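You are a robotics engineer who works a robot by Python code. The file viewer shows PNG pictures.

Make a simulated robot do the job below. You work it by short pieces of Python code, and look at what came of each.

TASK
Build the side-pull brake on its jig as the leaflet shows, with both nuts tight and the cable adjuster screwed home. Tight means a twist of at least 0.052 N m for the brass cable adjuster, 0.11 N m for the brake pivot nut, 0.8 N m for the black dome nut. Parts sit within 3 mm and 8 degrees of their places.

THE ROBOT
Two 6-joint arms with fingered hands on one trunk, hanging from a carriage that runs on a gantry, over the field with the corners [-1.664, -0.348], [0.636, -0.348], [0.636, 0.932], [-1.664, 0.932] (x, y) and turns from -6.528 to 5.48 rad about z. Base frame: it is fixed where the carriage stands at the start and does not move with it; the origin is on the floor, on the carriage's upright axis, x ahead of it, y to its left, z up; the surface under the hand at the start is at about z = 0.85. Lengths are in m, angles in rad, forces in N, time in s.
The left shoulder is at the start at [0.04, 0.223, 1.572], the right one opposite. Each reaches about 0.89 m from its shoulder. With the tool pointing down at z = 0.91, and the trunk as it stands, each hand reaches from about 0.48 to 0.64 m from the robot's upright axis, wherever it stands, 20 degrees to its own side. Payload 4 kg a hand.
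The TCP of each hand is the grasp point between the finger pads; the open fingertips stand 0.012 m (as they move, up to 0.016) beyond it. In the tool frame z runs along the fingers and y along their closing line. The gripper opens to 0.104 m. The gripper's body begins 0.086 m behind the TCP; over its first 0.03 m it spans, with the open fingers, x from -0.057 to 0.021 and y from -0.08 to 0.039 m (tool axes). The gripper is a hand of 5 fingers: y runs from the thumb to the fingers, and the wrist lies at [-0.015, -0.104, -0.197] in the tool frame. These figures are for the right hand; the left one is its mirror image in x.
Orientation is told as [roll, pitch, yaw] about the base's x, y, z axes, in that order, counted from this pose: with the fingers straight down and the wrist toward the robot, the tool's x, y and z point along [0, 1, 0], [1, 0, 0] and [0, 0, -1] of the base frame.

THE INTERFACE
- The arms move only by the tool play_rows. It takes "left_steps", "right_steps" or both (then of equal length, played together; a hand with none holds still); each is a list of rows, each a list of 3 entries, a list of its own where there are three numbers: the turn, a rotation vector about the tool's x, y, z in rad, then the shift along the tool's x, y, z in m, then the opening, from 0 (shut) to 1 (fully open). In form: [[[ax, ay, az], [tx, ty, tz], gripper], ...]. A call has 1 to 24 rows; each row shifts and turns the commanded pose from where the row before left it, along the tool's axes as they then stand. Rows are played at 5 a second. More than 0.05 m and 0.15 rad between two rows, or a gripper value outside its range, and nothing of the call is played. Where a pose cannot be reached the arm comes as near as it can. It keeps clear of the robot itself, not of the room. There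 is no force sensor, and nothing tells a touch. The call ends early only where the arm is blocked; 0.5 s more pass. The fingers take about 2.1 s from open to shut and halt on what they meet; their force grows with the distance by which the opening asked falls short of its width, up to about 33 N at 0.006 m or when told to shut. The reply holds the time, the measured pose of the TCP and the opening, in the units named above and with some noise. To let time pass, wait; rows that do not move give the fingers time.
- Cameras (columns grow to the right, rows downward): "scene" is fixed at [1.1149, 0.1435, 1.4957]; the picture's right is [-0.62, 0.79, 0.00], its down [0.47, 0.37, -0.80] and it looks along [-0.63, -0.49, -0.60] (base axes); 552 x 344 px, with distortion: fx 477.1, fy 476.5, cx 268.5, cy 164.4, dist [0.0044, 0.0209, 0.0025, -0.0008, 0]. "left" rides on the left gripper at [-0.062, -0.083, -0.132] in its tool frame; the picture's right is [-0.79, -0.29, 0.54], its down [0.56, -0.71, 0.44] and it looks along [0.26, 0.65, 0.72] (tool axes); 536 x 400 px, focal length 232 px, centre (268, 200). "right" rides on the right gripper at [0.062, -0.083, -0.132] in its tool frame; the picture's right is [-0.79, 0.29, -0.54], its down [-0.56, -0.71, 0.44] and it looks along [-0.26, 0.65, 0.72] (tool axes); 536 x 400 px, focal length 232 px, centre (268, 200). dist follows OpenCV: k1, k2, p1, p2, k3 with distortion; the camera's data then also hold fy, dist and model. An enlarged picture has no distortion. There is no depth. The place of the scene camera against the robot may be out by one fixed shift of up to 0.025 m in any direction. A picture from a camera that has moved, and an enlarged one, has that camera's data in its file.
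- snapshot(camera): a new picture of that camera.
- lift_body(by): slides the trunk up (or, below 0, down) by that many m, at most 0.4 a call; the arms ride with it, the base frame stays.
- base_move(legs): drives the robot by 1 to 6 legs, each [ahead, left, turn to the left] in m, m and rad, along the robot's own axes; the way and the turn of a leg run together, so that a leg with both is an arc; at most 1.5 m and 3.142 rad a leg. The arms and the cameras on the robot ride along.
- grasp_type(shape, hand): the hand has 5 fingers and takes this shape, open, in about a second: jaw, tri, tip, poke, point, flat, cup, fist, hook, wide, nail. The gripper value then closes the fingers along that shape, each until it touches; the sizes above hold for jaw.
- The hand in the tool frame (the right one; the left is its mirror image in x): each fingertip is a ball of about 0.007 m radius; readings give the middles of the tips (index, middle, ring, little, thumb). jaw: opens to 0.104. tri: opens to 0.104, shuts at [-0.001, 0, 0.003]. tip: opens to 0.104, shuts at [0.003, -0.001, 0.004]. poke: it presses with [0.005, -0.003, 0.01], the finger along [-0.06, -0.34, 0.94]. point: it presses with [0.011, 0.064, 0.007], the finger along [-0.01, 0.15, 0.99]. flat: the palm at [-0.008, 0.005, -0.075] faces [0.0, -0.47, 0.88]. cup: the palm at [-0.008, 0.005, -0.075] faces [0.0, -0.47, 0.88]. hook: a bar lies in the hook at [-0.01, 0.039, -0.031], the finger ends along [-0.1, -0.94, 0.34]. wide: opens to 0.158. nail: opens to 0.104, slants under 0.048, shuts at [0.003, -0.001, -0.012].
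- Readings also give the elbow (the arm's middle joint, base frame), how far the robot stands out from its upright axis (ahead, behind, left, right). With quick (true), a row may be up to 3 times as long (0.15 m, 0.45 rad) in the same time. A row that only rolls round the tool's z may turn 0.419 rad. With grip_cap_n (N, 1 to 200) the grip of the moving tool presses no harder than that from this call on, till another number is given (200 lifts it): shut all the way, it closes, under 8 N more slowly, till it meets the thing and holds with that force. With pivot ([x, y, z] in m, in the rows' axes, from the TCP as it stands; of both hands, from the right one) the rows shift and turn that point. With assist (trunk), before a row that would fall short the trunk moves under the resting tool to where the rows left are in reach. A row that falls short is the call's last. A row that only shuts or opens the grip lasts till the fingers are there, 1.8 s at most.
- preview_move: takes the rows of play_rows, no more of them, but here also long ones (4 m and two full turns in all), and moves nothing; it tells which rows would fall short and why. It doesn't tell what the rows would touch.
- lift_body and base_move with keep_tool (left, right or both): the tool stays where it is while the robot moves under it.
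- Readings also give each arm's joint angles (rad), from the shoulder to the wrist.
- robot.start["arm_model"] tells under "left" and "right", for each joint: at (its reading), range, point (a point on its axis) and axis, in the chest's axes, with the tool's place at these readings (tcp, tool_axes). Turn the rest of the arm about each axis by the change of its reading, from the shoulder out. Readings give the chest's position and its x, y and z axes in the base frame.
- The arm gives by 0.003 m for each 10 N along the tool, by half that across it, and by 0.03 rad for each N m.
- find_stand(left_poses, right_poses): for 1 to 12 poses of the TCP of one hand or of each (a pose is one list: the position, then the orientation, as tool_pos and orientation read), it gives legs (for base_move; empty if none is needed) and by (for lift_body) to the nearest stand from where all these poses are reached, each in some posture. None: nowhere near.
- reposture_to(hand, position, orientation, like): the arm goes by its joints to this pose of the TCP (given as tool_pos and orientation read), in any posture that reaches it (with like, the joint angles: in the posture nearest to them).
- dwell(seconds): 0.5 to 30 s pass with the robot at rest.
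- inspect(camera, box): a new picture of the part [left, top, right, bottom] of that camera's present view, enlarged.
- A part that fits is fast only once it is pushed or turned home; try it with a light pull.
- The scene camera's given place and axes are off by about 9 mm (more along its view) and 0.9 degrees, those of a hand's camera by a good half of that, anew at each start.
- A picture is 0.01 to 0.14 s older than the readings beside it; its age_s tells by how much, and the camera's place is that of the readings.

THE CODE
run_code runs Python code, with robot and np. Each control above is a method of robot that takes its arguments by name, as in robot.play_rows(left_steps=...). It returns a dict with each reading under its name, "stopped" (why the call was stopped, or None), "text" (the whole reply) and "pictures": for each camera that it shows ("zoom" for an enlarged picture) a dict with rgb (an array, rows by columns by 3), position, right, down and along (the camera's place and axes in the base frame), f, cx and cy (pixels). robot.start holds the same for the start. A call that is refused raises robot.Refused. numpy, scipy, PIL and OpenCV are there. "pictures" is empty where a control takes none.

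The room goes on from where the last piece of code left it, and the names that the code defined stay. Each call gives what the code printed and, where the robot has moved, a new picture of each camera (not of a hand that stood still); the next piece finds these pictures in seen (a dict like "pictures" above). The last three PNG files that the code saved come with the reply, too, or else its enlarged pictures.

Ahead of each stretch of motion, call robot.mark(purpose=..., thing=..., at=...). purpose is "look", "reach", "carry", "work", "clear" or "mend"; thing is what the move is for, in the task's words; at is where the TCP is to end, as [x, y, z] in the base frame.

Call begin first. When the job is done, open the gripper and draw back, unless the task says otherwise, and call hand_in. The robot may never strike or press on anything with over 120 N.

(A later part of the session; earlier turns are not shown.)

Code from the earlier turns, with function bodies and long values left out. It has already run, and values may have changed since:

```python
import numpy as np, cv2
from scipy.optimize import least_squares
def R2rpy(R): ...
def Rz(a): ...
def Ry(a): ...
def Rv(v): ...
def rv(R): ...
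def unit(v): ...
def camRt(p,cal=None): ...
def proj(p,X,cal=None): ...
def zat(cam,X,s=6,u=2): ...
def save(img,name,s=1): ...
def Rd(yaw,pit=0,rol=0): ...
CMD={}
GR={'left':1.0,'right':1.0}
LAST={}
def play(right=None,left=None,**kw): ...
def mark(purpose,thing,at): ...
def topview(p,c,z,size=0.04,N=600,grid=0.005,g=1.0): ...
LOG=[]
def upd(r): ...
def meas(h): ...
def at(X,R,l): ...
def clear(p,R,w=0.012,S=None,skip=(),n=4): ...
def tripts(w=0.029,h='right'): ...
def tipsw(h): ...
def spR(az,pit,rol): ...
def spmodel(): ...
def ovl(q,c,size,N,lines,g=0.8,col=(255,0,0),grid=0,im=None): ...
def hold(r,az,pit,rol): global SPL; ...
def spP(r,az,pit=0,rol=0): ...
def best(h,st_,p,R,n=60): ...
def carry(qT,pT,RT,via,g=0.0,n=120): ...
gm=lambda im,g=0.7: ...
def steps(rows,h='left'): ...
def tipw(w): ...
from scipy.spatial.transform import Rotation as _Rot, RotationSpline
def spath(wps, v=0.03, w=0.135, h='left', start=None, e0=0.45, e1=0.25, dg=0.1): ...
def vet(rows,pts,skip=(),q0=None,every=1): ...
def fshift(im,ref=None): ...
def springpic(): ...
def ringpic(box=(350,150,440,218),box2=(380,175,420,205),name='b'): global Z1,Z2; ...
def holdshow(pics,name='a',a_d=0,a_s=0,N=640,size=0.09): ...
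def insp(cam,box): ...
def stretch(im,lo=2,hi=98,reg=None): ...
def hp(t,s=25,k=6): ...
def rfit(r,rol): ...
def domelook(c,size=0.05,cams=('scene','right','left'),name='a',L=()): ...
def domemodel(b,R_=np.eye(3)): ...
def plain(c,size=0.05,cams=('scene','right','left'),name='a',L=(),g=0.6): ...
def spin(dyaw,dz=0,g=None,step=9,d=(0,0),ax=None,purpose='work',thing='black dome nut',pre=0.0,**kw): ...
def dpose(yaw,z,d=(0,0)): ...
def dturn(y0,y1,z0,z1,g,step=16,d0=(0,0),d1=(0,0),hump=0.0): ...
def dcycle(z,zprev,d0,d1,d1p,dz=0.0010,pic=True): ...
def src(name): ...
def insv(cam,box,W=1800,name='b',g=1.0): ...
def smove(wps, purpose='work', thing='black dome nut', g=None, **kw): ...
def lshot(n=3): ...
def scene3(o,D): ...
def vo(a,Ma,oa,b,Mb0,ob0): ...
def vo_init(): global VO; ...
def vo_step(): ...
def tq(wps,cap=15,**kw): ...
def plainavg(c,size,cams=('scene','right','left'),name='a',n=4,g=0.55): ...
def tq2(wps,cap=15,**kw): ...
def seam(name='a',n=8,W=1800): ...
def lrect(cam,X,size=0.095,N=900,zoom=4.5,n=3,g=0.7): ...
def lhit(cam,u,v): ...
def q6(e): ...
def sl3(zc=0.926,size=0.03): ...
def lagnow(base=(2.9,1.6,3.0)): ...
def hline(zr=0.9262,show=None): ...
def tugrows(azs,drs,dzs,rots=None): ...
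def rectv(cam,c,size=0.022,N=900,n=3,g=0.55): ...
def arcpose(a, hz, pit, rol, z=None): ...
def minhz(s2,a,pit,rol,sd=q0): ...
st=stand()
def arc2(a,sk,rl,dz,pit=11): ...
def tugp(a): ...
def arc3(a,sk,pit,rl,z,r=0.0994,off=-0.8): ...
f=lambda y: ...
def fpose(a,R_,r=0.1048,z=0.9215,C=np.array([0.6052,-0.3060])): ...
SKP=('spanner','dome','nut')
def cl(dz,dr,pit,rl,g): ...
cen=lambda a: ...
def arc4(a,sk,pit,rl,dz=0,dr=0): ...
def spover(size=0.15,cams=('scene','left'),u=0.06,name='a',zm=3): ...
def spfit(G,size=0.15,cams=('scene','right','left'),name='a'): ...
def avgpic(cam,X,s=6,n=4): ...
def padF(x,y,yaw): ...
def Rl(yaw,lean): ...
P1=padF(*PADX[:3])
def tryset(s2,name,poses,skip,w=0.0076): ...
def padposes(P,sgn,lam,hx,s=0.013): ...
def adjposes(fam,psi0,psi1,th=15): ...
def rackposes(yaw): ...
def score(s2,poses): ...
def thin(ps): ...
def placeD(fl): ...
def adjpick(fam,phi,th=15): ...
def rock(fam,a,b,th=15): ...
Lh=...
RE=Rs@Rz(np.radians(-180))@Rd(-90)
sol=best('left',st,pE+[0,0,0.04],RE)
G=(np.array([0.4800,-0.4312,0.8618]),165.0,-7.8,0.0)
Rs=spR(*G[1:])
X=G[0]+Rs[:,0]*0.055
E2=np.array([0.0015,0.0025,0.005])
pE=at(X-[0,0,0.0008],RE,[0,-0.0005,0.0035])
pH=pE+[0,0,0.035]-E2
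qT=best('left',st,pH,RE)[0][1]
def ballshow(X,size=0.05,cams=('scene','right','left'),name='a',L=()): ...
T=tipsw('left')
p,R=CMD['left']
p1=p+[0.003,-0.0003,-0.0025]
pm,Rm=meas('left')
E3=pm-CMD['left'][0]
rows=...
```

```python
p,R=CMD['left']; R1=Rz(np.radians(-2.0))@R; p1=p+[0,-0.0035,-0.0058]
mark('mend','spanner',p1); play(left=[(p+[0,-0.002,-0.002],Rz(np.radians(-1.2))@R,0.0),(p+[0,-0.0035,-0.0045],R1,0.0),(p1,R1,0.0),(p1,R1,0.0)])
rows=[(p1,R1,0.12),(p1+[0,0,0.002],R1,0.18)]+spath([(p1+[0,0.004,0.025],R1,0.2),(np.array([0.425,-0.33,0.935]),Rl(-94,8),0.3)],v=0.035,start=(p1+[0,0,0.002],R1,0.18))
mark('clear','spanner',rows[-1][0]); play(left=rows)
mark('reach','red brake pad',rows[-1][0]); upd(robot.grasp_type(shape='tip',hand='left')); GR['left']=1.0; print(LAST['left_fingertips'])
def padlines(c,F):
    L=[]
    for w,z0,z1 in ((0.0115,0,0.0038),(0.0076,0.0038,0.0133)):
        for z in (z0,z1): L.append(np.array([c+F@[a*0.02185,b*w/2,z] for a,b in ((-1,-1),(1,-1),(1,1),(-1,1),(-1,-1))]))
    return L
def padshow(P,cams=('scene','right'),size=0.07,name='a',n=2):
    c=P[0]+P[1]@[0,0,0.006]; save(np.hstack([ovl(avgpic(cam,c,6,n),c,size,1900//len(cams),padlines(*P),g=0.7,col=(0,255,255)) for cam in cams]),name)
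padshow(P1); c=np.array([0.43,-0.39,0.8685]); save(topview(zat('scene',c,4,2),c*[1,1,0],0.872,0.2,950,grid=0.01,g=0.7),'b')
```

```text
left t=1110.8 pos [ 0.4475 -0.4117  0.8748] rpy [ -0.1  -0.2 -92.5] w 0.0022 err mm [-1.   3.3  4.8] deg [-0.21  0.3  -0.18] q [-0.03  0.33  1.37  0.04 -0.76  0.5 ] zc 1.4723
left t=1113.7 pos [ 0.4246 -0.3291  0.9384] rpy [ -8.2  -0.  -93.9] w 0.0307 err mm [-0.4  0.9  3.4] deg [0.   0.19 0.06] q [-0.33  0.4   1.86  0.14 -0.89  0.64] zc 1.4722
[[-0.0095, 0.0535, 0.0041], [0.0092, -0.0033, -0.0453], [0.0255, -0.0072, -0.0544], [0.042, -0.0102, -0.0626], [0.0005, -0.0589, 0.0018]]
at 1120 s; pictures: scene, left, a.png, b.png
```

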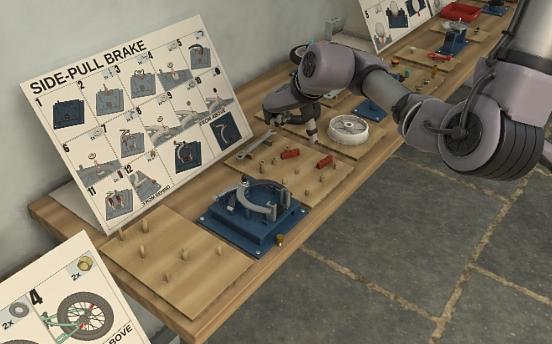

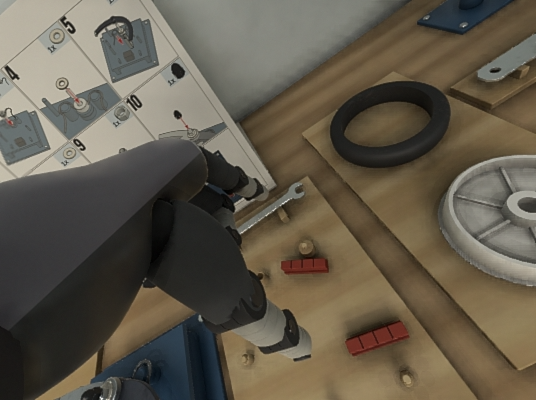

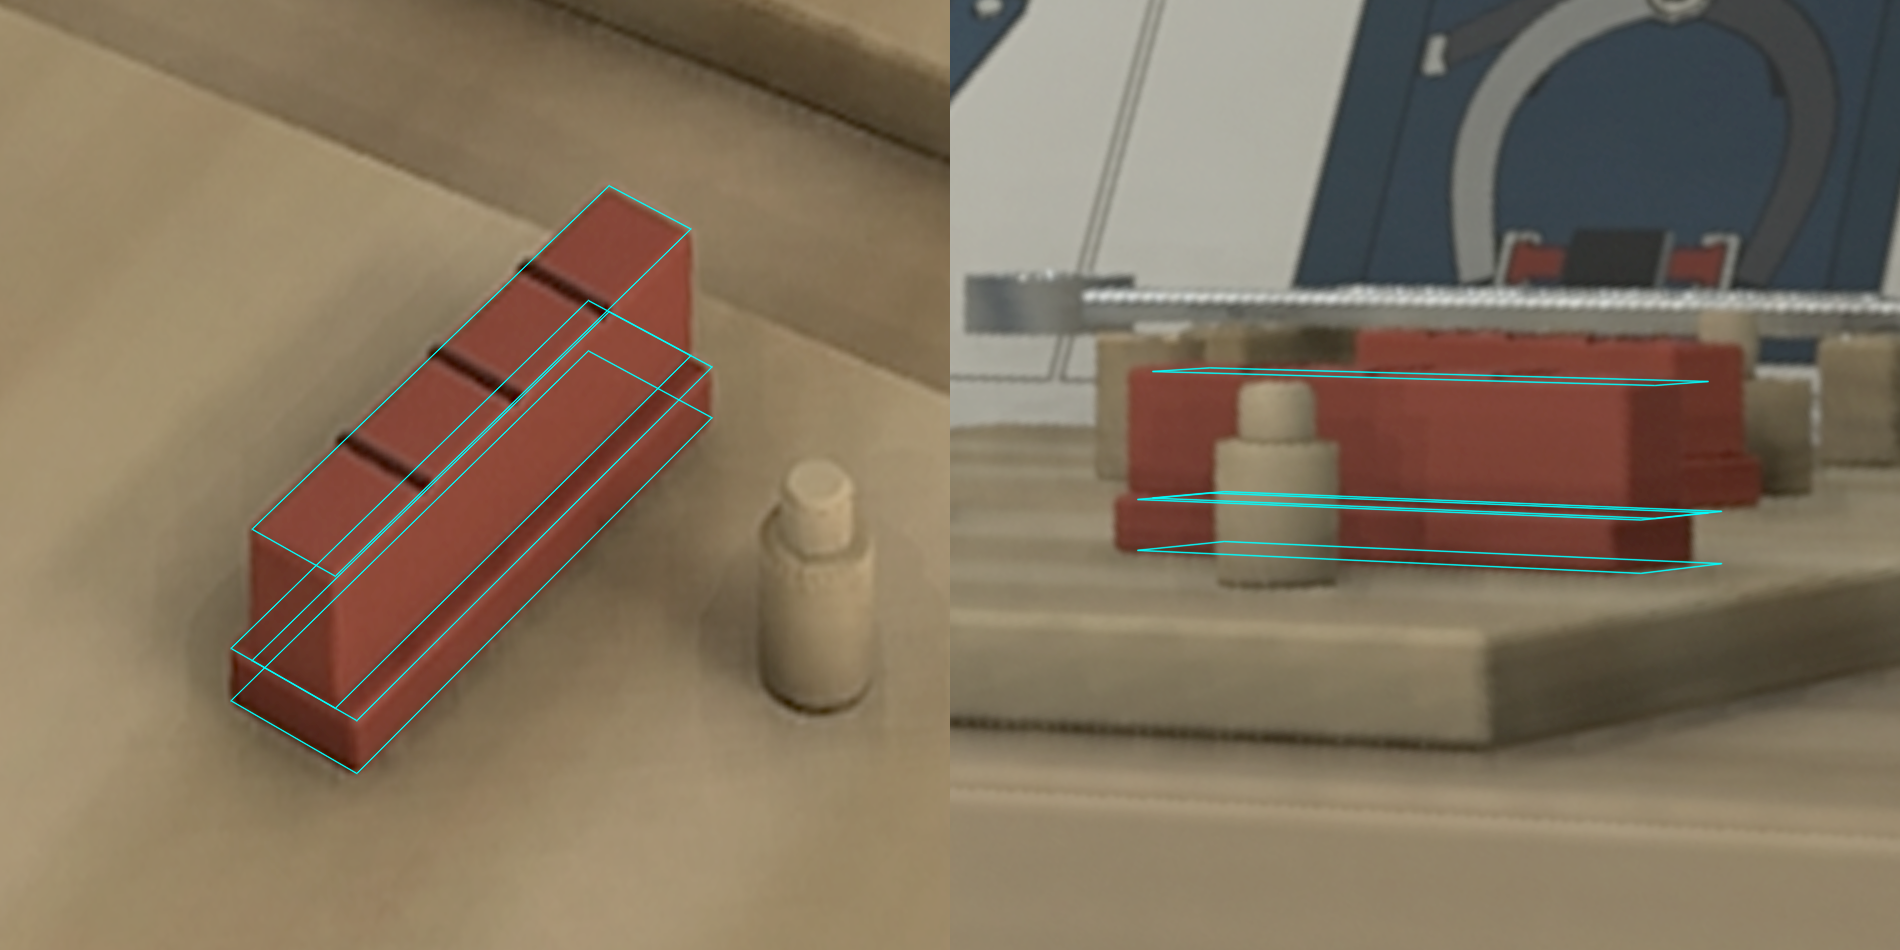

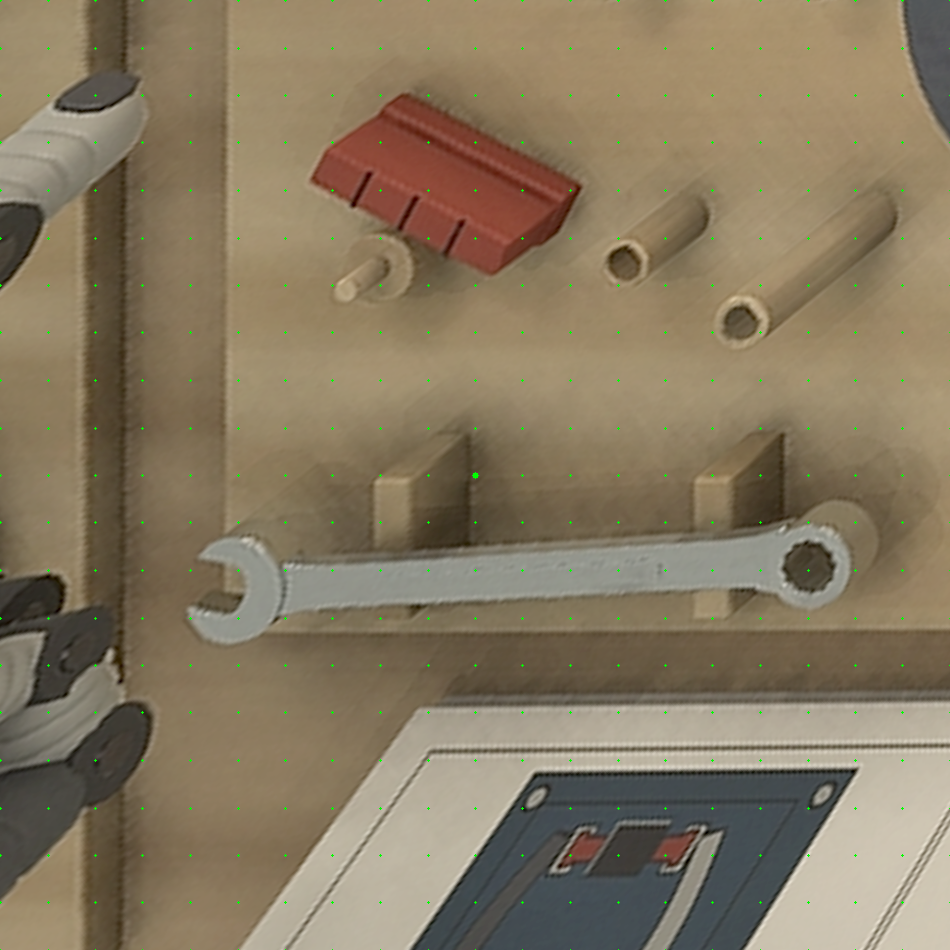

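```python
src('tipw'); src('tipsw'); src('balls'); print(tipw(0.0076),tipw(0.018))
L=[(e['left_width'],e['left_fingertips'][0],e['left_fingertips'][4]) for e in LOG if e.get('left_shape')=='tip' and 'left_fingertips' in e]
for w0 in (0.004,0.008,0.012,0.018,0.026):
    s_=[x for x in L if abs(x[0]-w0)<0.002]
    if s_: print(w0,len(s_),np.mean([x[0] for x in s_]).round(4),np.mean([x[1] for x in s_],0).round(4),np.mean([x[2] for x in s_],0).round(4))
```

```text
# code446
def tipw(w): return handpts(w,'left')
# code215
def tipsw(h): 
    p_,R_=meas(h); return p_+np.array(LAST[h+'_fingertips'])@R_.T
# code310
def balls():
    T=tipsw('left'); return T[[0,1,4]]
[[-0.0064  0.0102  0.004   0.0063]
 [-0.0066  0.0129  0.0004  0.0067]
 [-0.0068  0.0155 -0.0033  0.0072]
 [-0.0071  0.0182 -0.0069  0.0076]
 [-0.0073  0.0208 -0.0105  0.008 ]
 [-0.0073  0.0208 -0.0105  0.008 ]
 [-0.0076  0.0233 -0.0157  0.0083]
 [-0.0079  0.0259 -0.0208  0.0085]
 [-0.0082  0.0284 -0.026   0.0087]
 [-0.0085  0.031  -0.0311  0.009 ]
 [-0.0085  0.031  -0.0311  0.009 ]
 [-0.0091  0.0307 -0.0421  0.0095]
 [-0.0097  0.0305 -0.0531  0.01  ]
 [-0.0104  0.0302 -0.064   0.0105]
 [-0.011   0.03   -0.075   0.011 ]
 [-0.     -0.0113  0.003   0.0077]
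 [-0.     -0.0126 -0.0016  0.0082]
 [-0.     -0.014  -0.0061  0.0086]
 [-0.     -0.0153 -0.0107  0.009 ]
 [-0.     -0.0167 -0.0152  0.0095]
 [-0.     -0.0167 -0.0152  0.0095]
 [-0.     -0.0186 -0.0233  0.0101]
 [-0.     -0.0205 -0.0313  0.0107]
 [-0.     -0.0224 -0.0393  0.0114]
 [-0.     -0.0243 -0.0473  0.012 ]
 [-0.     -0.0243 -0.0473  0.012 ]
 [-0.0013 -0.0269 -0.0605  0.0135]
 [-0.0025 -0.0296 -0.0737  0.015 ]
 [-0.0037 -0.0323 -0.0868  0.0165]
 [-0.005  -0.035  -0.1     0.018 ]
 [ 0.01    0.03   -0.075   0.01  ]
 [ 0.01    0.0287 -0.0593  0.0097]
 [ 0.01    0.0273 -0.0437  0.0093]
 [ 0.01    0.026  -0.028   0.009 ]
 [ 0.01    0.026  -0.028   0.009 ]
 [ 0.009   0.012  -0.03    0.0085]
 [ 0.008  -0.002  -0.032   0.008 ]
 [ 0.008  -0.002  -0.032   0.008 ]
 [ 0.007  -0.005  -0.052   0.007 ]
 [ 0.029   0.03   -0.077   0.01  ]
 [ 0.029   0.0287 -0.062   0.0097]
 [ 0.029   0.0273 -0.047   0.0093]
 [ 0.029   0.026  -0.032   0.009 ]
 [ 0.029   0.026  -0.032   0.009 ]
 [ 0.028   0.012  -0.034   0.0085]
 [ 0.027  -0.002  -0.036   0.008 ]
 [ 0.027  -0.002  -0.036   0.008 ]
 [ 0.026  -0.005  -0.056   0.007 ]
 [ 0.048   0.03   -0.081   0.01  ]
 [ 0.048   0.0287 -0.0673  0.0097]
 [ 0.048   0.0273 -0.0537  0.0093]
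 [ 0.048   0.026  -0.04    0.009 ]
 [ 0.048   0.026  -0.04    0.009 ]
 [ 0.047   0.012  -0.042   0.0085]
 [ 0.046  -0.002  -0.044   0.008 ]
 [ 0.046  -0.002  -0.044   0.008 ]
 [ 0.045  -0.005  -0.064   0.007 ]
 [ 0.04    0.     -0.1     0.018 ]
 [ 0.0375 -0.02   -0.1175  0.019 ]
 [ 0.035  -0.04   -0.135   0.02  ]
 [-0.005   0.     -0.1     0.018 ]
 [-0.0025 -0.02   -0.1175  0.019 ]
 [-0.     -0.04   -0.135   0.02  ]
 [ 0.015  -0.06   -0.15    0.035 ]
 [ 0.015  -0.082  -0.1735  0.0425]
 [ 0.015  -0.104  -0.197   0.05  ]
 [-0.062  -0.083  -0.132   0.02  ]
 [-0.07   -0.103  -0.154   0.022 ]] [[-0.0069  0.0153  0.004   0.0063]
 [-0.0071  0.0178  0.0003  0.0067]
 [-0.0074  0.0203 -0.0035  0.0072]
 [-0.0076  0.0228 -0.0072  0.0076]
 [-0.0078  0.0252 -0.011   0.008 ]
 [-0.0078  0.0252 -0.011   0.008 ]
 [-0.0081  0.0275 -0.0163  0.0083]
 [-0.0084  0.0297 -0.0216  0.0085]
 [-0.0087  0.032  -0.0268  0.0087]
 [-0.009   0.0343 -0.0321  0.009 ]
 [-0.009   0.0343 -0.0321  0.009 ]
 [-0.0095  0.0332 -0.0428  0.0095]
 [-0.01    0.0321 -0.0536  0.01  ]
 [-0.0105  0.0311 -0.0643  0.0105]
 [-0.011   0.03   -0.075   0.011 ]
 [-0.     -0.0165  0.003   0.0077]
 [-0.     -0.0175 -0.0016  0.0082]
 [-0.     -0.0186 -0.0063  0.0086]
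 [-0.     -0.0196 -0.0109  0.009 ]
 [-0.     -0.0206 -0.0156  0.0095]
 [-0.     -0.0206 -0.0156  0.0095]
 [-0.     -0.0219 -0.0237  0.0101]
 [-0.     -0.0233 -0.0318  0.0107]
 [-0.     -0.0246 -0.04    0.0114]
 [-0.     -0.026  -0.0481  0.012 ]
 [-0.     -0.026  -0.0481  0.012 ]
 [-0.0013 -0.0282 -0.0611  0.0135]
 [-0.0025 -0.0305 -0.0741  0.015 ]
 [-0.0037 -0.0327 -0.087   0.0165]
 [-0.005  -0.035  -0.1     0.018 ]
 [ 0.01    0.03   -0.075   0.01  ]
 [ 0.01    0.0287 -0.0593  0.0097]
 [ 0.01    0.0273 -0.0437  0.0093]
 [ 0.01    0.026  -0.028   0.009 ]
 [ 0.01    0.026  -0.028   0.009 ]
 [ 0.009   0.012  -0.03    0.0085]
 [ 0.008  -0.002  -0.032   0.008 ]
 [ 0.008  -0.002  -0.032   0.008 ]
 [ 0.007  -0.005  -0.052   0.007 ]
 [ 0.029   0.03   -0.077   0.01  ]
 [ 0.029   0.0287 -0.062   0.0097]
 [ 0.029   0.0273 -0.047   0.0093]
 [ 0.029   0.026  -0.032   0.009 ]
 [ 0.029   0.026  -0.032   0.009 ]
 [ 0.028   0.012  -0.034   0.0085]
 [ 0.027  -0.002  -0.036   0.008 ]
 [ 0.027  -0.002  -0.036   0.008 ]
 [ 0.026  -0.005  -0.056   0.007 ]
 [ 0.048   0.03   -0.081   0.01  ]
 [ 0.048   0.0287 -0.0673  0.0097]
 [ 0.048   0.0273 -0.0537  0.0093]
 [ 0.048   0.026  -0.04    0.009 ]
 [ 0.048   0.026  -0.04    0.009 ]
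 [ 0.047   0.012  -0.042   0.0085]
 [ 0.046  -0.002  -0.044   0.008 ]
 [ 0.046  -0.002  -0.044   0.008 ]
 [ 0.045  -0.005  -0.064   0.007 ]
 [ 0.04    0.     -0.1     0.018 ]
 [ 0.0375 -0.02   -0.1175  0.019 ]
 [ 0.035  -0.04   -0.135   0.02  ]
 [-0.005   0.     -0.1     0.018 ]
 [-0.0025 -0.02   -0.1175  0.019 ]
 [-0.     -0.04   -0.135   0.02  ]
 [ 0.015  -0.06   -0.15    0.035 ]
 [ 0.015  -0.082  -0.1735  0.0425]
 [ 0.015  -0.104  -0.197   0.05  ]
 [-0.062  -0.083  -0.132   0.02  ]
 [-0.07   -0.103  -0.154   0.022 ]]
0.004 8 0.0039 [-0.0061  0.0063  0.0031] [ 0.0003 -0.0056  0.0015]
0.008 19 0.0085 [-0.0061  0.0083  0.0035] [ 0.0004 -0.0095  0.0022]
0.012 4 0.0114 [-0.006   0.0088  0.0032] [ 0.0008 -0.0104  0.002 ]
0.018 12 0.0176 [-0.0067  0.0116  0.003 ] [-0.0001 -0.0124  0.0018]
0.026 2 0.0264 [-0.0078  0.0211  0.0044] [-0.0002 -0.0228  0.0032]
at 1120 s; pictures: none, as the robot has not moved
```

```python
uu=unit([-0.0064,0.0210,0.0012]); zz_=unit(np.array([0,0,1.])-uu*uu[2]); GT=np.stack([np.cross(uu,zz_),uu,zz_],1)
PTIP=np.array([-0.0030,-0.0003,0.0030])
def padgrasp(P,sgn,lam,s,h=0.0102):
    c,F=P; yaw=np.degrees(np.arctan2(F[1,0],F[0,0])); R_=Rl(yaw-90,sgn*lam)@GT.T; X=c+F@[sgn*s,0,h]; return at(X,R_,PTIP),R_,X
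pG,RG,XG=padgrasp(P1,1,22,0.015); print(np.degrees(R2rpy(RG)),clear(pG,RG,S=tipw(0.019),skip=SKP+('pad1',),n=4))
E=np.array([-0.0005,0.002,0.004])
rows=spath([(pG-E+[0,0,0.04]-RG[:,2]*0.01,RG,0.3),(pG-E+[0,0,0.016],RG,0.19)],v=0.03,dg=0.11)+[(pG-E+[0,0,0.007],RG,0.19),(pG-E+[0,0,0.002],RG,0.19),(pG-E+[0,0,0.002],RG,0.19)]
vet([(a+E,b,c) for a,b,c in rows],lambda g:tipw(0.104*g),skip=SKP)
mark('reach','red brake pad',pG); play(left=rows)
T=tipsw('left')[[0,4]]; print((T-P1[0])@P1[1]*1000)
def tipcirc(q_,cams=None): return []
padshow(P1,size=0.06,n=1)
```

```text
[-21.9489   3.4857 -80.2411] [(2.9, 'boards', 15), (6.4, 'peg5', 42), (9.0, 'peg3', 15), (10.2, 'table', 15)]
13 rows, step [0.016 0.066] min margin 0.43 q end [-0.46  0.26  1.74  0.04 -0.61  0.93]
  clear [(57.9, 'discpeg'), (54.9, 'discpeg'), (53.8, 'discpeg'), (55.2, 'discpeg'), (54.3, 'peg3'), (49.3, 'peg3'), (43.2, 'peg3'), (30.8, 'peg3'), (16.2, 'pad1'), (9.8, 'pad1'), (4.9, 'pad1'), (4.3, 'pad1'), (4.3, 'pad1')]
left t=1123.2 pos [ 0.4131 -0.2592  0.8719] rpy [-21.9   3.6 -80.5] w 0.0185 err mm [1.3 3.3 4.2] deg [ 0.12 -0.07 -0.31] q [-0.47  0.27  1.74  0.06 -0.61  0.93] zc 1.4722
[[ 17.6924 -15.4857  12.3688]
 [ 14.3747  18.7567  12.3805]]
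at 1123 s; pictures: scene, left, a.png
```

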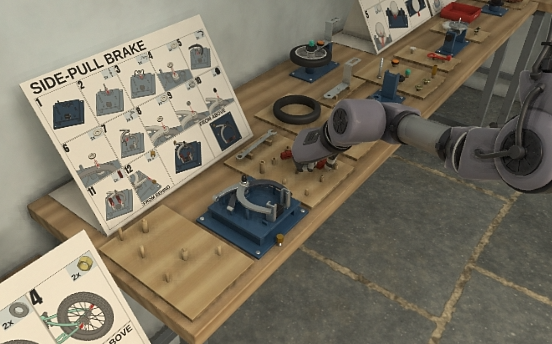

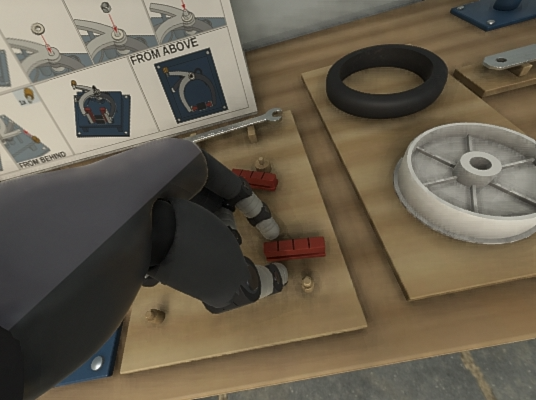

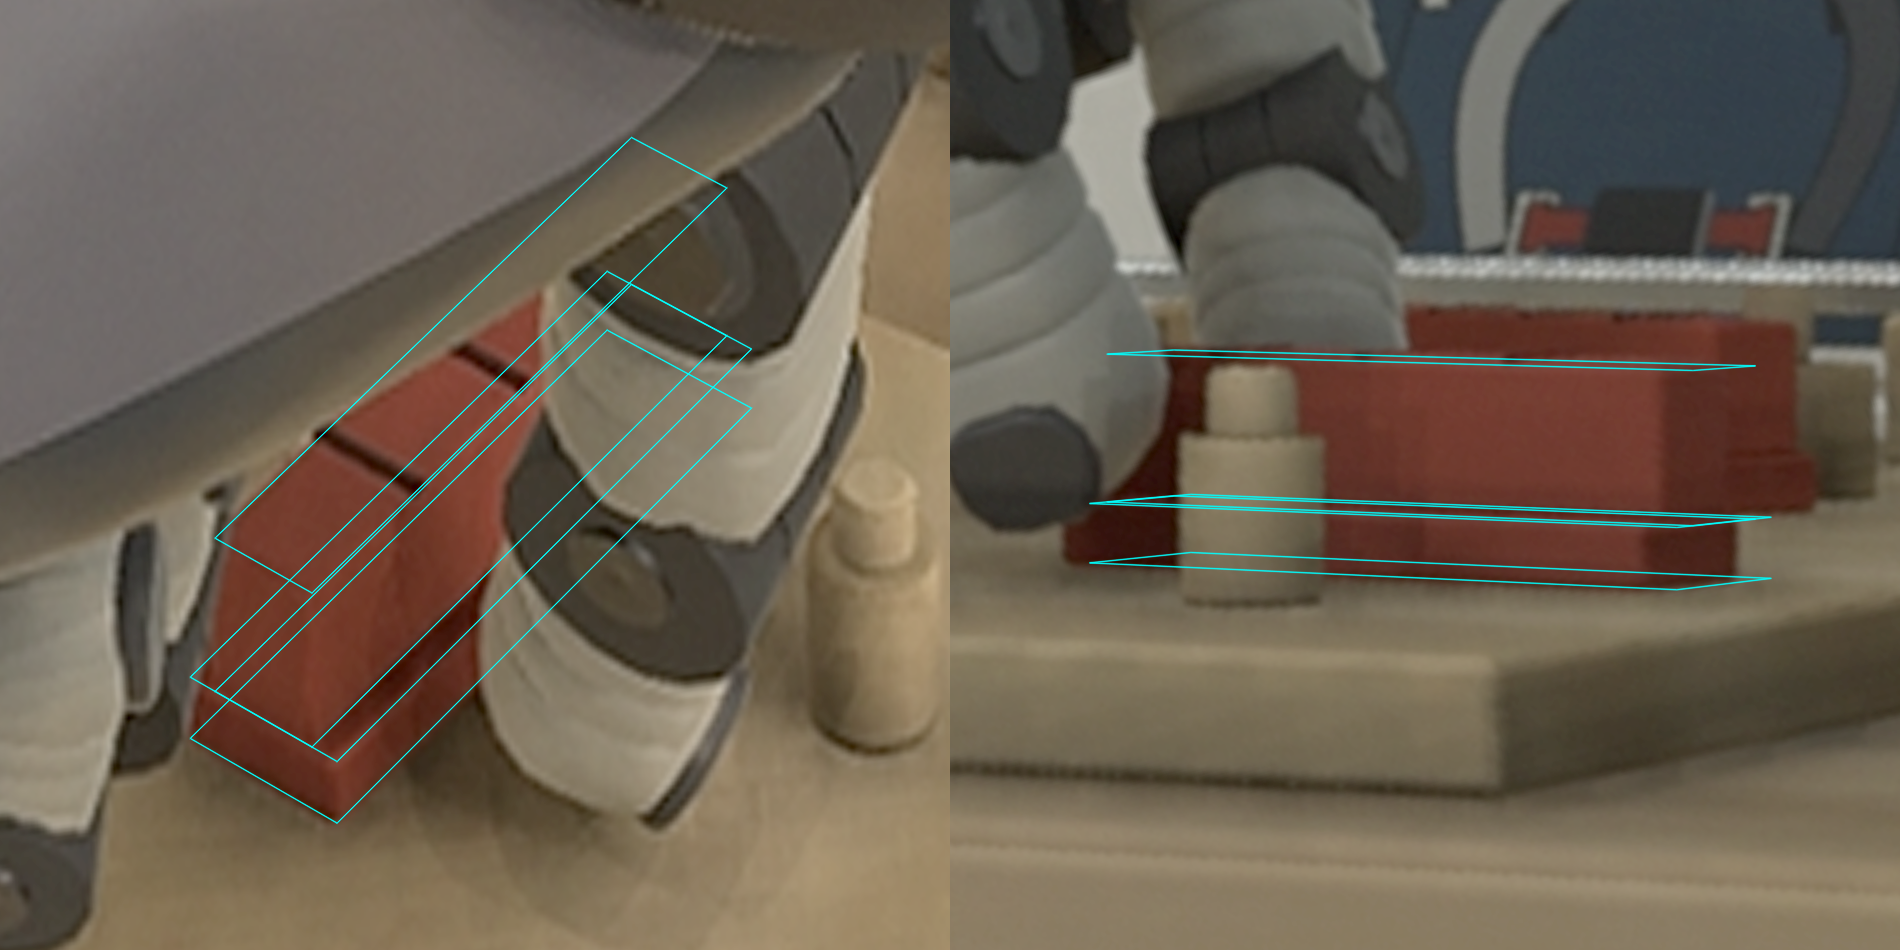

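```python
p,R=CMD['left']; p1=p+[-0.001,-0.001,-0.0022]
mark('reach','red brake pad',p1); play(left=[(p1,R,0.17),(p1,R,0.0)],grip_cap_n=10)
pm,Rm=meas('left'); T=tipsw('left')[[0,4]]; print(LAST['left_width'],(T-P1[0])@P1[1]*1000)
PH=(Rm.T@(P1[0]-pm),Rm.T@P1[1])
mark('carry','red brake pad',p1+[0,0,0.03]); play(left=[(p1+[0,0,z],R,0.0) for z in (0.003,0.010,0.020,0.027)])
def heldpad():
    pm,Rm=meas('left'); return pm+Rm@PH[0],Rm@PH[1]
padshow(heldpad(),size=0.06,n=1,cams=('scene','right','left')); print(LAST['left_width'])
```

```text
left t=1124.5 pos [ 0.4114 -0.2606  0.8709] rpy [-21.9   3.6 -80.6] w 0.0027 err mm [0.5 2.9 5.5] deg [ 0.16 -0.04 -0.31] q [-0.46  0.27  1.74  0.06 -0.6   0.93] zc 1.4722
0.0027 [[14.0055 -7.1993 11.8392]
 [15.3522 11.5713 10.7152]]
left t=1125.8 pos [ 0.411  -0.2594  0.8958] rpy [-21.9   3.7 -80.6] w 0.0016 err mm [0.2 4.1 3.4] deg [ 0.2  -0.03 -0.33] q [-0.49  0.3   1.83  0.06 -0.67  0.96] zc 1.4722
0.0016
at 1126 s; pictures: scene, left, a.png
```

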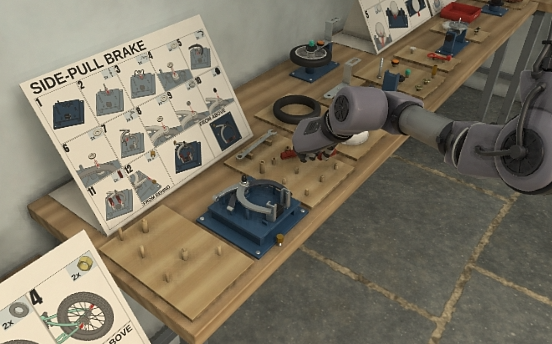

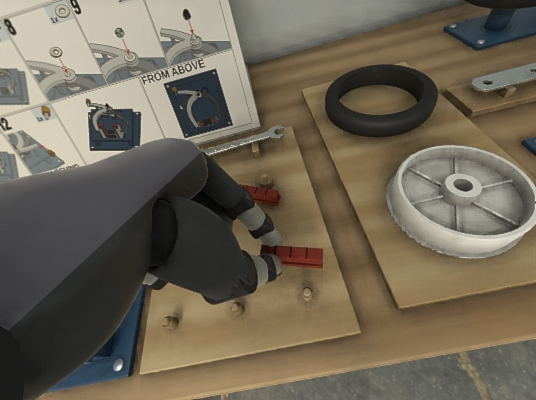

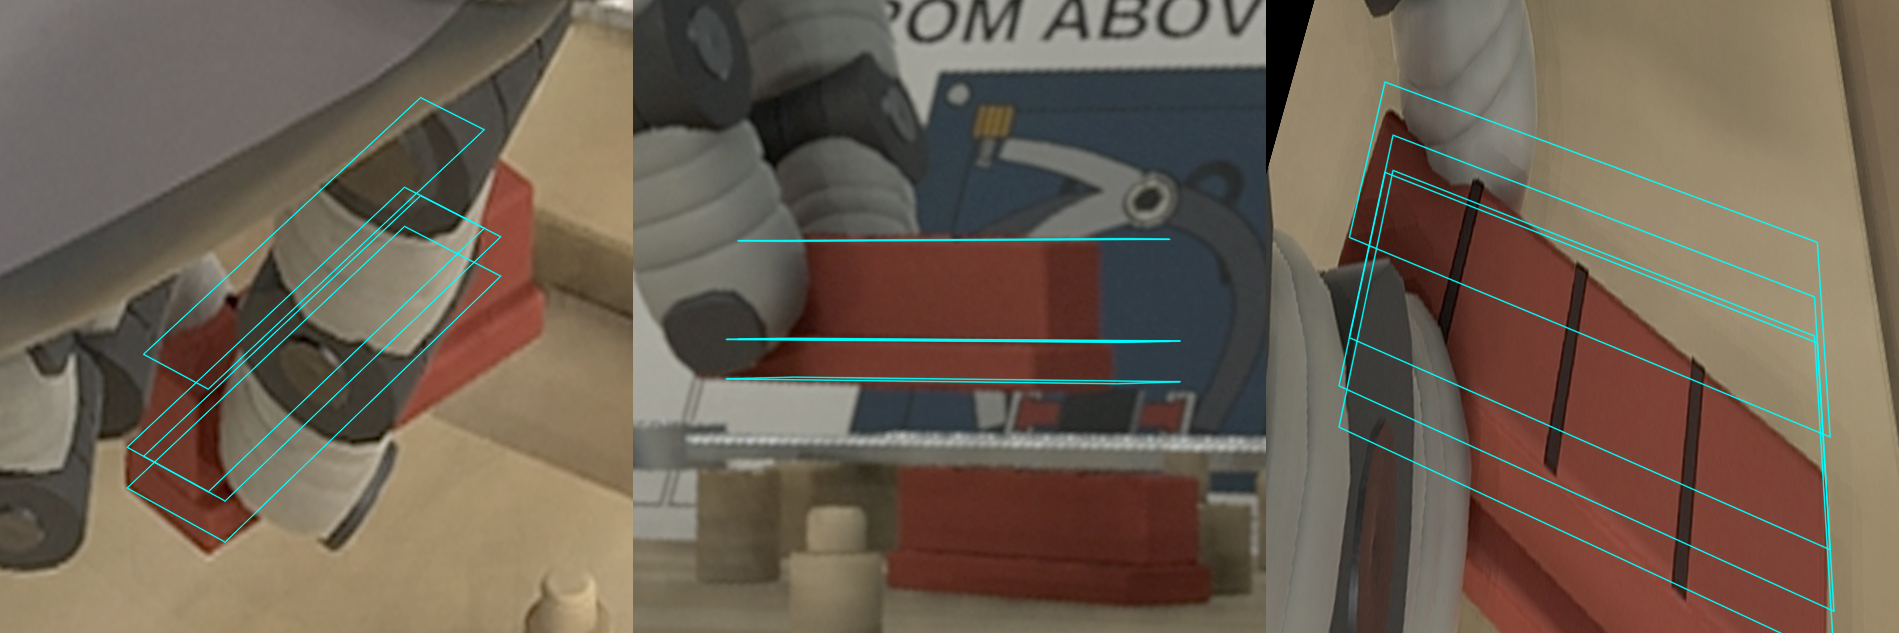

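```python
def padedges():
    prof=[(-0.00575,0),(0.00575,0),(0.00575,0.0038),(0.0038,0.0038),(0.0038,0.0133),(-0.0038,0.0133),(-0.0038,0.0038),(-0.00575,0.0038)]; Ed=[]
    for i,(y,z) in enumerate(prof):
        y2,z2=prof[(i+1)%8]
        if i not in (3,6): Ed.append(((-0.02185,y,z),(0.02185,y,z),16))
        for x in (-0.02185,0.02185): Ed.append(((x,y,z),(x,y2,z2),max(1,int(np.hypot(y2-y,z2-z)/0.0016))))
    P_=[];D_=[]
    for a,b,n in Ed:
        for t in (np.arange(n)+0.5)/n: P_.append(np.array(a)+(np.array(b)-np.array(a))*t); D_.append(unit(np.array(b)-np.array(a)))
    return np.array(P_),np.array(D_)
PE,PD=padedges(); PBX=[np.array([[x,y,z] for x in (-0.02185,0.02185) for y in (-w/2,w/2) for z in zs]) for w,zs in ((0.0115,(0,0.0038)),(0.0076,(0.0038,0.0133)))]
def redness(im):
    f=cv2.GaussianBlur(im.astype(np.float32),(0,0),1.2); return (f[...,0]-1.25*f[...,1]-0.0*f[...,2])/(f.sum(2)/3+12)
def occl(q_,X,extra=0.0012):
    pm,Rm=meas('left'); S_=tipw(0.0076)[:55]; C_=pm+S_[:,:3]@Rm.T; o=camRt(q_)[1]; d=X-o; L_=np.linalg.norm(d,axis=1); d=d/L_[:,None]
    t=(C_-o)@d.T; dist=np.sqrt(np.maximum(((C_-o)**2).sum(1)[:,None]-t**2,0)); return ((dist<S_[:,3:4]+extra)&(t<L_[None,:]+0.002)).any(0)
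def padfit(P,pics,rng=(4,2,1,0.6,0.6),wts=None,off=(),show='a',size=0.06,prior=(0.004,0.3),mask=None):
    x=np.zeros(6+2*len(off)); RM=[redness(q_['rgb']) for q_ in pics]; cc=np.array([0,0,0.006]); c0=P[0]+P[1]@cc
    def pose(x): F=Rv(x[3:6])@P[1]; return c0+x[:3]-F@cc,F
    def pr(i,q_,X,x):
        uv=proj(q_,X)
        return uv+x[6+2*off.index(i):8+2*off.index(i)]*q_['f']/np.linalg.norm(c0-camRt(q_)[1]) if i in off else uv
    for r_ in rng:
        c,F=pose(x); ob=[]
        for i,(q_,rm) in enumerate(zip(pics,RM)):
            sc=q_['f']/np.linalg.norm(c0-camRt(q_)[1])*0.001; X=c+PE@F.T; uv=pr(i,q_,X,x); t_=pr(i,q_,X+PD@F.T*0.001,x)-uv; t_/=np.linalg.norm(t_,axis=1)[:,None]+1e-9; n_=np.c_[t_[:,1],-t_[:,0]]
            H=[cv2.convexHull(pr(i,q_,c+b@F.T,x).astype(np.float32)) for b in PBX]; ins=lambda u:max(cv2.pointPolygonTest(h,(float(u[0]),float(u[1])),False) for h in H)>0
            oc=occl(q_,X)|(mask(q_,X) if mask else False); s_=np.arange(-r_*sc,r_*sc+0.01,0.5)
            for k in range(len(X)):
                if oc[k]: continue
                a,b=ins(uv[k]+n_[k]*sc*0.15),ins(uv[k]-n_[k]*sc*0.15)
                if a==b: continue
                n1=-n_[k] if a else n_[k]; pts_=(uv[k]+s_[:,None]*n1).astype(np.float32); v=cv2.remap(rm,pts_[None,:,0],pts_[None,:,1],cv2.INTER_LINEAR)[0]; g_=-np.gradient(v); j=np.argmax(g_)
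                if 0<j<len(s_)-1 and v[:j+1].max()>0.22 and v[j:].min()<0.12 and v[:j+1].max()-v[j:].min()>0.15: ob.append((i,k,pts_[j],n1,sc))
        def f(x):
            c,F=pose(x); UV=[pr(i,q_,c+PE@F.T,x) for i,q_ in enumerate(pics)]
            return np.r_[[(UV[i][k]-u)@n1/sc*(wts[i] if wts else 1) for i,k,u,n1,sc in ob],x[:3]/prior[0]*0.1,x[3:6]/prior[1]*0.1,x[6:]/0.003*0.1]
        s=least_squares(f,x,loss='cauchy',f_scale=max(0.12,r_/4),x_scale=[1e-3]*3+[0.03]*3+[1e-3]*(2*len(off))); x=s.x
    res=s.fun[:len(ob)]; ii=np.array([o[0] for o in ob]); print('fit d',(x[:3]*1000).round(2),'rot',np.degrees(x[3:6]).round(1),'off',(x[6:]*1000).round(1),[(int((ii==i).sum()),round(float(np.median(abs(res[ii==i]))),2)) for i in range(len(pics)) if (ii==i).any()])
    Pn=pose(x)
    if show:
        ims=[]; N=1900//len(pics)
        for i,q_ in enumerate(pics):
            sc=q_['f']/np.linalg.norm(c0-camRt(q_)[1]); u0=pr(i,q_,Pn[0]+Pn[1]@cc,x); k=N/(size*sc); A=np.array([[k,0,N/2-k*u0[0]],[0,k,N/2-k*u0[1]]]); im=cv2.warpAffine(gm(q_['rgb'],0.7),A,(N,N),flags=cv2.INTER_CUBIC)
            for l in padlines(*Pn): cv2.polylines(im,[np.round((pr(i,q_,l,x)@A[:,:2].T+A[:,2])*8).astype(np.int32)],False,(0,255,255),1,cv2.LINE_AA,3)
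            for o in ob:
                if o[0]==i: cv2.circle(im,tuple(np.round(o[2]@A[:,:2].T+A[:,2]).astype(int).tolist()),2,(255,255,0),-1)
            ims.append(im)
        save(np.hstack(ims),show)
    return Pn
c,F=heldpad(); Xp=c+F@[0.015,0,0.0105]; Fn=Rz(np.radians(-11))@F; P0_=(Xp-Fn@[0.015,0,0.0105]+[0.001,0.001,0],Fn)
cm=P0_[0]+P0_[1]@[0,0,0.006]; pics=[zat('scene',cm,6,1),zat('right',cm,6,1),zat('left',cm,4,1)]
Pn=padfit(P0_,pics,off=(1,2)); print(Pn[0],np.degrees(_Rot.from_matrix(Pn[1]).as_euler('xyz')))
```

```text
fit d [-2.23 -1.82 -2.14] rot [-1.1 -1.   1. ] off [-4.3 -3.8 -1.4  2.3] [(13, 0.1), (27, 0.07), (47, 0.04)]
[ 0.3917 -0.2558  0.8806] [ -0.6667  -1.2592 -17.1008]
at 1126 s; pictures: a.png
```

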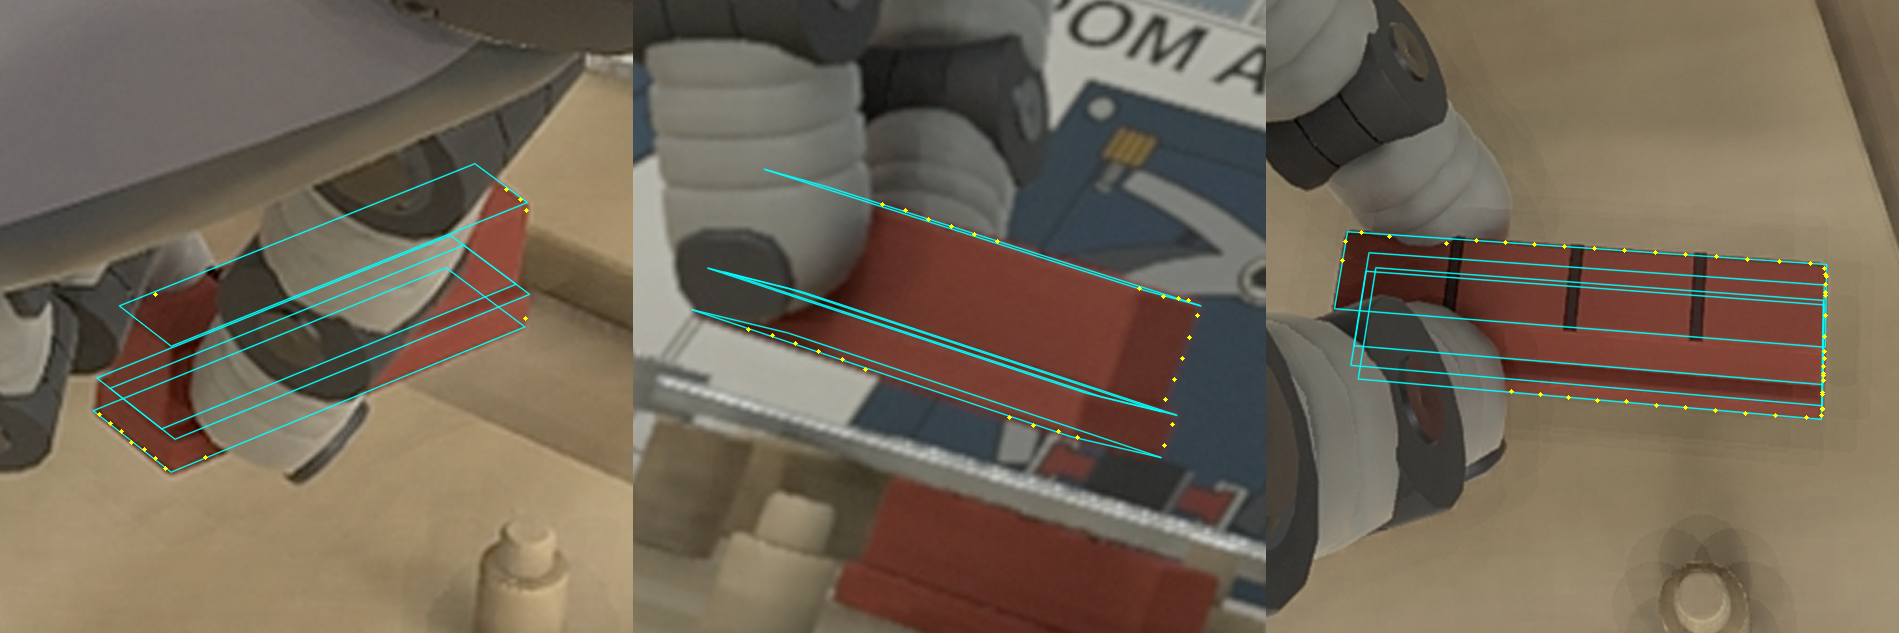

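```python
pm,Rm=meas('left'); PH=(Rm.T@(Pn[0]+[0.002,0.0016,0.002]-pm),Rm.T@Pn[1])
def padT(sgn,yaw,tilt=0):   # sgn +1: silver (face to -x, pad x up); -1: dark (face to +x, pad x down)
    return Rz(np.radians(yaw))@Ry(np.radians(-90*sgn+tilt))
def handfor(c,F): R_=F@PH[1].T; return c-R_@PH[0],R_
def padpts(): 
    L=[np.r_[PH[0]+PH[1]@[x,0,0.0062],0.0075] for x in np.linspace(-0.0145,0.0145,5)]; return np.vstack([tipw(0.0076),L])
SLOT=np.array([0.62485,-0.22556,0.921]); FT=padT(1,4.9); E=np.array([0.001,0.003,0.004])
pT,RT=handfor(SLOT+[0,0,0.02185+0.006],FT); p,R=CMD['left']; Rm_=lambda t:Rv(rv(RT@R.T)*t)@R
rows=spath([(np.array([0.455,-0.250,0.945]),Rm_(0.22),0.0),(np.array([0.56,-0.232,0.995]),Rm_(0.72),0.0),(pT-E+[0,0,0.014],RT,0.0),(pT-E,RT,0.0)],v=0.028); rows+=[rows[-1]]
vet([(a+E,b,c) for a,b,c in rows],lambda g:padpts(),skip=SKP+('pad1',)); print(np.degrees(R2rpy(RT)))
mark('carry','red brake pad',pT); play(left=rows,grip_cap_n=10)
P0_=heldpad(); cm=SLOT+[-0.005,0,0.012]; pics=[zat('scene',cm,6,1),zat('right',cm,6,1),zat('left',cm,4,1)]
Pn=padfit(P0_,pics,off=(2,),size=0.075); print(Pn[0],np.degrees(rv(Pn[1]@FT.T)),'low end',Pn[0]-Pn[1][:,0]*0.02185-SLOT)
```

```text
16 rows, step [0.025 0.129] min margin 0.32 q end [-0.4   0.18  1.39 -1.44 -1.41  1.21]
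  clear [(21.1, 'peg3'), (34.5, 'peg3'), (51.9, 'peg2'), (57.0, 'peg2'), (67.3, 'peg2'), (76.2, 'darkarm'), (68.9, 'darkarm'), (59.2, 'holderR'), (48.1, 'holderR'), (39.9, 'holderR'), (35.5, 'holderR'), (34.4, 'holderR'), (27.6, 'holderL'), (14.0, 'holderL'), (8.1, 'holderL'), (8.1, 'holderL')]
[ 64.8789 -26.3815 -79.7044]
left t=1129.2 pos [ 0.6117 -0.2282  0.966 ] rpy [ 65.  -26.5 -79.9] w 0.0016 err mm [0.6 1.5 2.8] deg [-0.09 -0.12 -0.1 ] q [-0.4   0.18  1.39 -1.44 -1.41  1.21] zc 1.4722
fit d [0.49 1.7  1.59] rot [-5.7  1.3  0.8] off [ 3.  -2.8] [(50, 0.11), (29, 0.15), (49, 0.06)]
[ 0.625  -0.2253  0.949 ] [-5.7904  1.1543  0.7512] low end [-0.0003 -0.002   0.0063]
at 1129 s; pictures: scene, left, a.png
```

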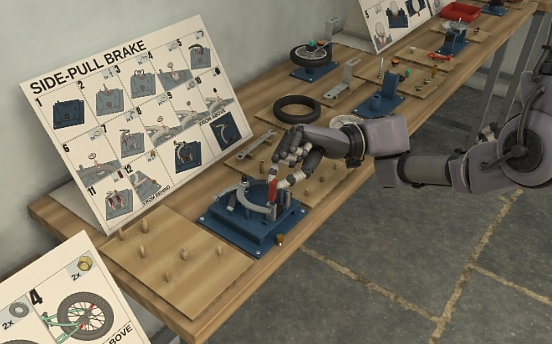

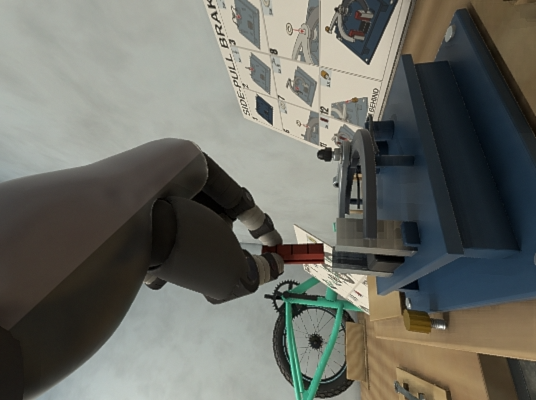

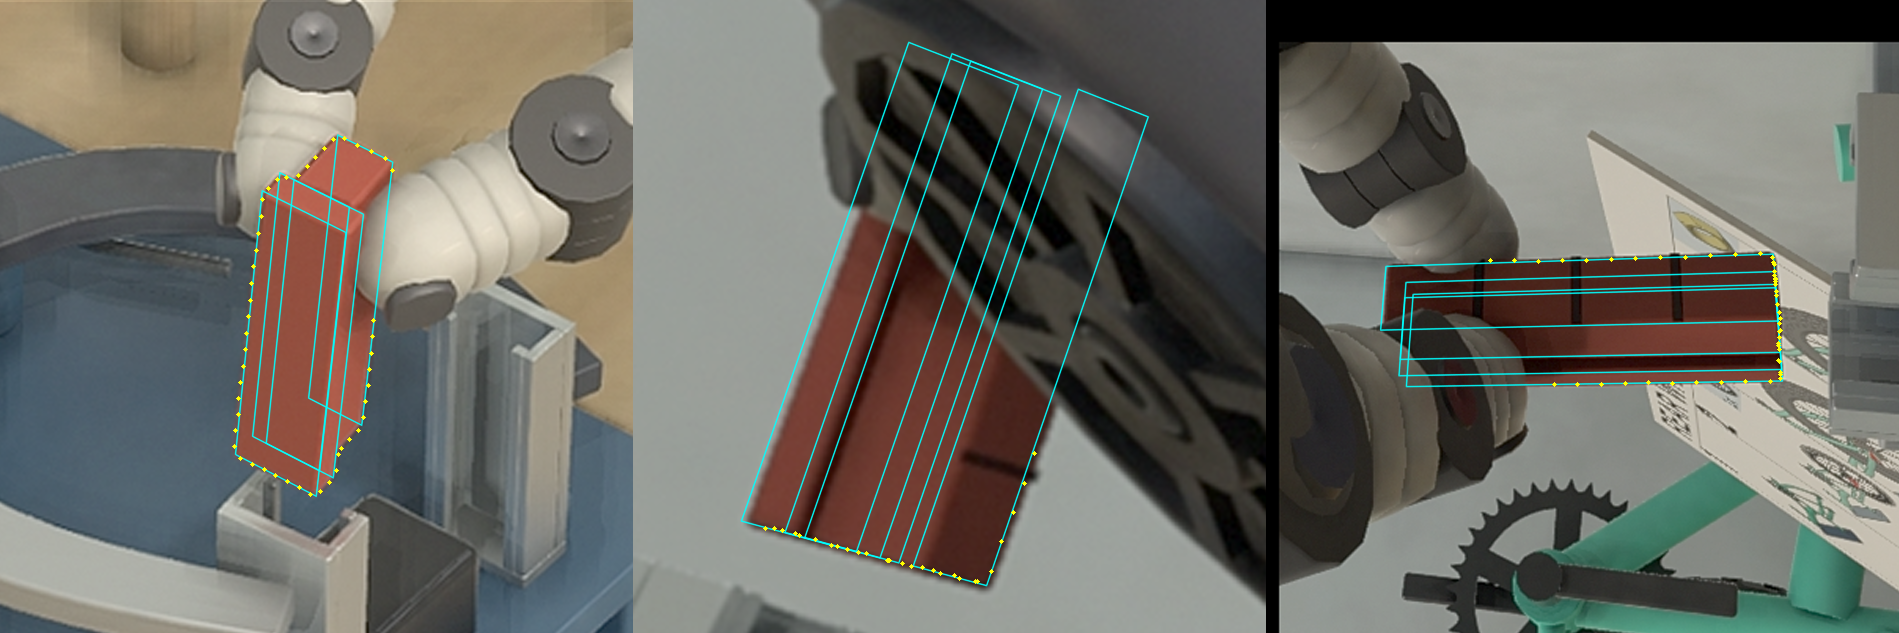

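```python
pm,Rm=meas('left'); PH=(Rm.T@(Pn[0]-pm),Rm.T@Pn[1]); E=pm-CMD['left'][0]
pT,RT=handfor(SLOT+[0,0,0.02185+0.0028],FT)
rows=spath([(pT-E,RT,0.0)],v=0.004,w=0.05); rows+=[rows[-1]]; vet([(a+E,b,c) for a,b,c in rows],lambda g:tipw(0.0076),skip=SKP)
mark('carry','red brake pad',pT); play(left=rows)
def holderlines(S,F):
    # in the pad's frame: z from the slot's back wall (−0.75 mm) outward; y across
    pr=[(-7.85,-2.9),(7.85,-2.9),(7.85,6.1),(4.5,6.1),(4.5,4.55),(6.5,4.55),(6.5,-0.75),(-6.5,-0.75),(-6.5,4.55),(-4.5,4.55),(-4.5,6.1),(-7.85,6.1),(-7.85,-2.9)]
    T=np.array([S+F@[0,y*0.001,z*0.001] for y,z in pr]); return [T]+[np.array([T[i],T[i]-[0,0,0.012]]) for i in (0,1,2,3,10,11)]
def slotshow(P,S,F,cams=('scene','right','left'),size=0.032,name='b',n=2,zc=0.002):
    ims=[]; N=1900//len(cams)
    for cam in cams:
        c=S+F[:,2]*0.004+[0,0,zc]; q_=avgpic(cam,c,6,n if cam!='left' else 1); im=ovl(q_,c,size,N,holderlines(S,F),g=0.65,col=(255,255,0))
        if P is not None: im=ovl(q_,c,size,N,padlines(*P),col=(0,255,255),im=im)
        ims.append(im)
    save(np.hstack(ims),name)
cm=SLOT+[-0.005,0,0.012]; pics=[zat('scene',cm,6,1),zat('right',cm,6,1),zat('left',cm,4,1)]
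Pn=padfit(heldpad(),pics,off=(2,),size=0.075,show=None); print(Pn[0],np.degrees(rv(Pn[1]@FT.T)),'low end',(Pn[0]-Pn[1][:,0]*0.02185-SLOT)*1000)
slotshow(Pn,SLOT,FT)
```

```text
5 rows, step [0.002 0.042] min margin 0.35 q end [-0.39  0.18  1.38 -1.41 -1.38  1.1 ]
  clear [(33.0, 'holderL'), (31.9, 'holderL'), (31.1, 'holderL'), (30.8, 'holderL'), (30.8, 'holderL')]
left t=1130.4 pos [ 0.6113 -0.2293  0.9614] rpy [ 67.  -21.2 -81.7] w 0.0016 err mm [0.8 2.1 2.2] deg [-0.27  0.18 -0.24] q [-0.4   0.18  1.39 -1.41 -1.38  1.1 ] zc 1.4722
fit d [-0.51 -0.55 -0.62] rot [-0.2  0.  -0.4] off [ 1.5 -2.5] [(49, 0.11), (23, 0.17), (42, 0.06)]
[ 0.6245 -0.2257  0.9444] [-0.4282  0.1902 -0.6199] low end [-0.45   -0.2791  1.5331]
at 1130 s; pictures: scene, left, b.png
```

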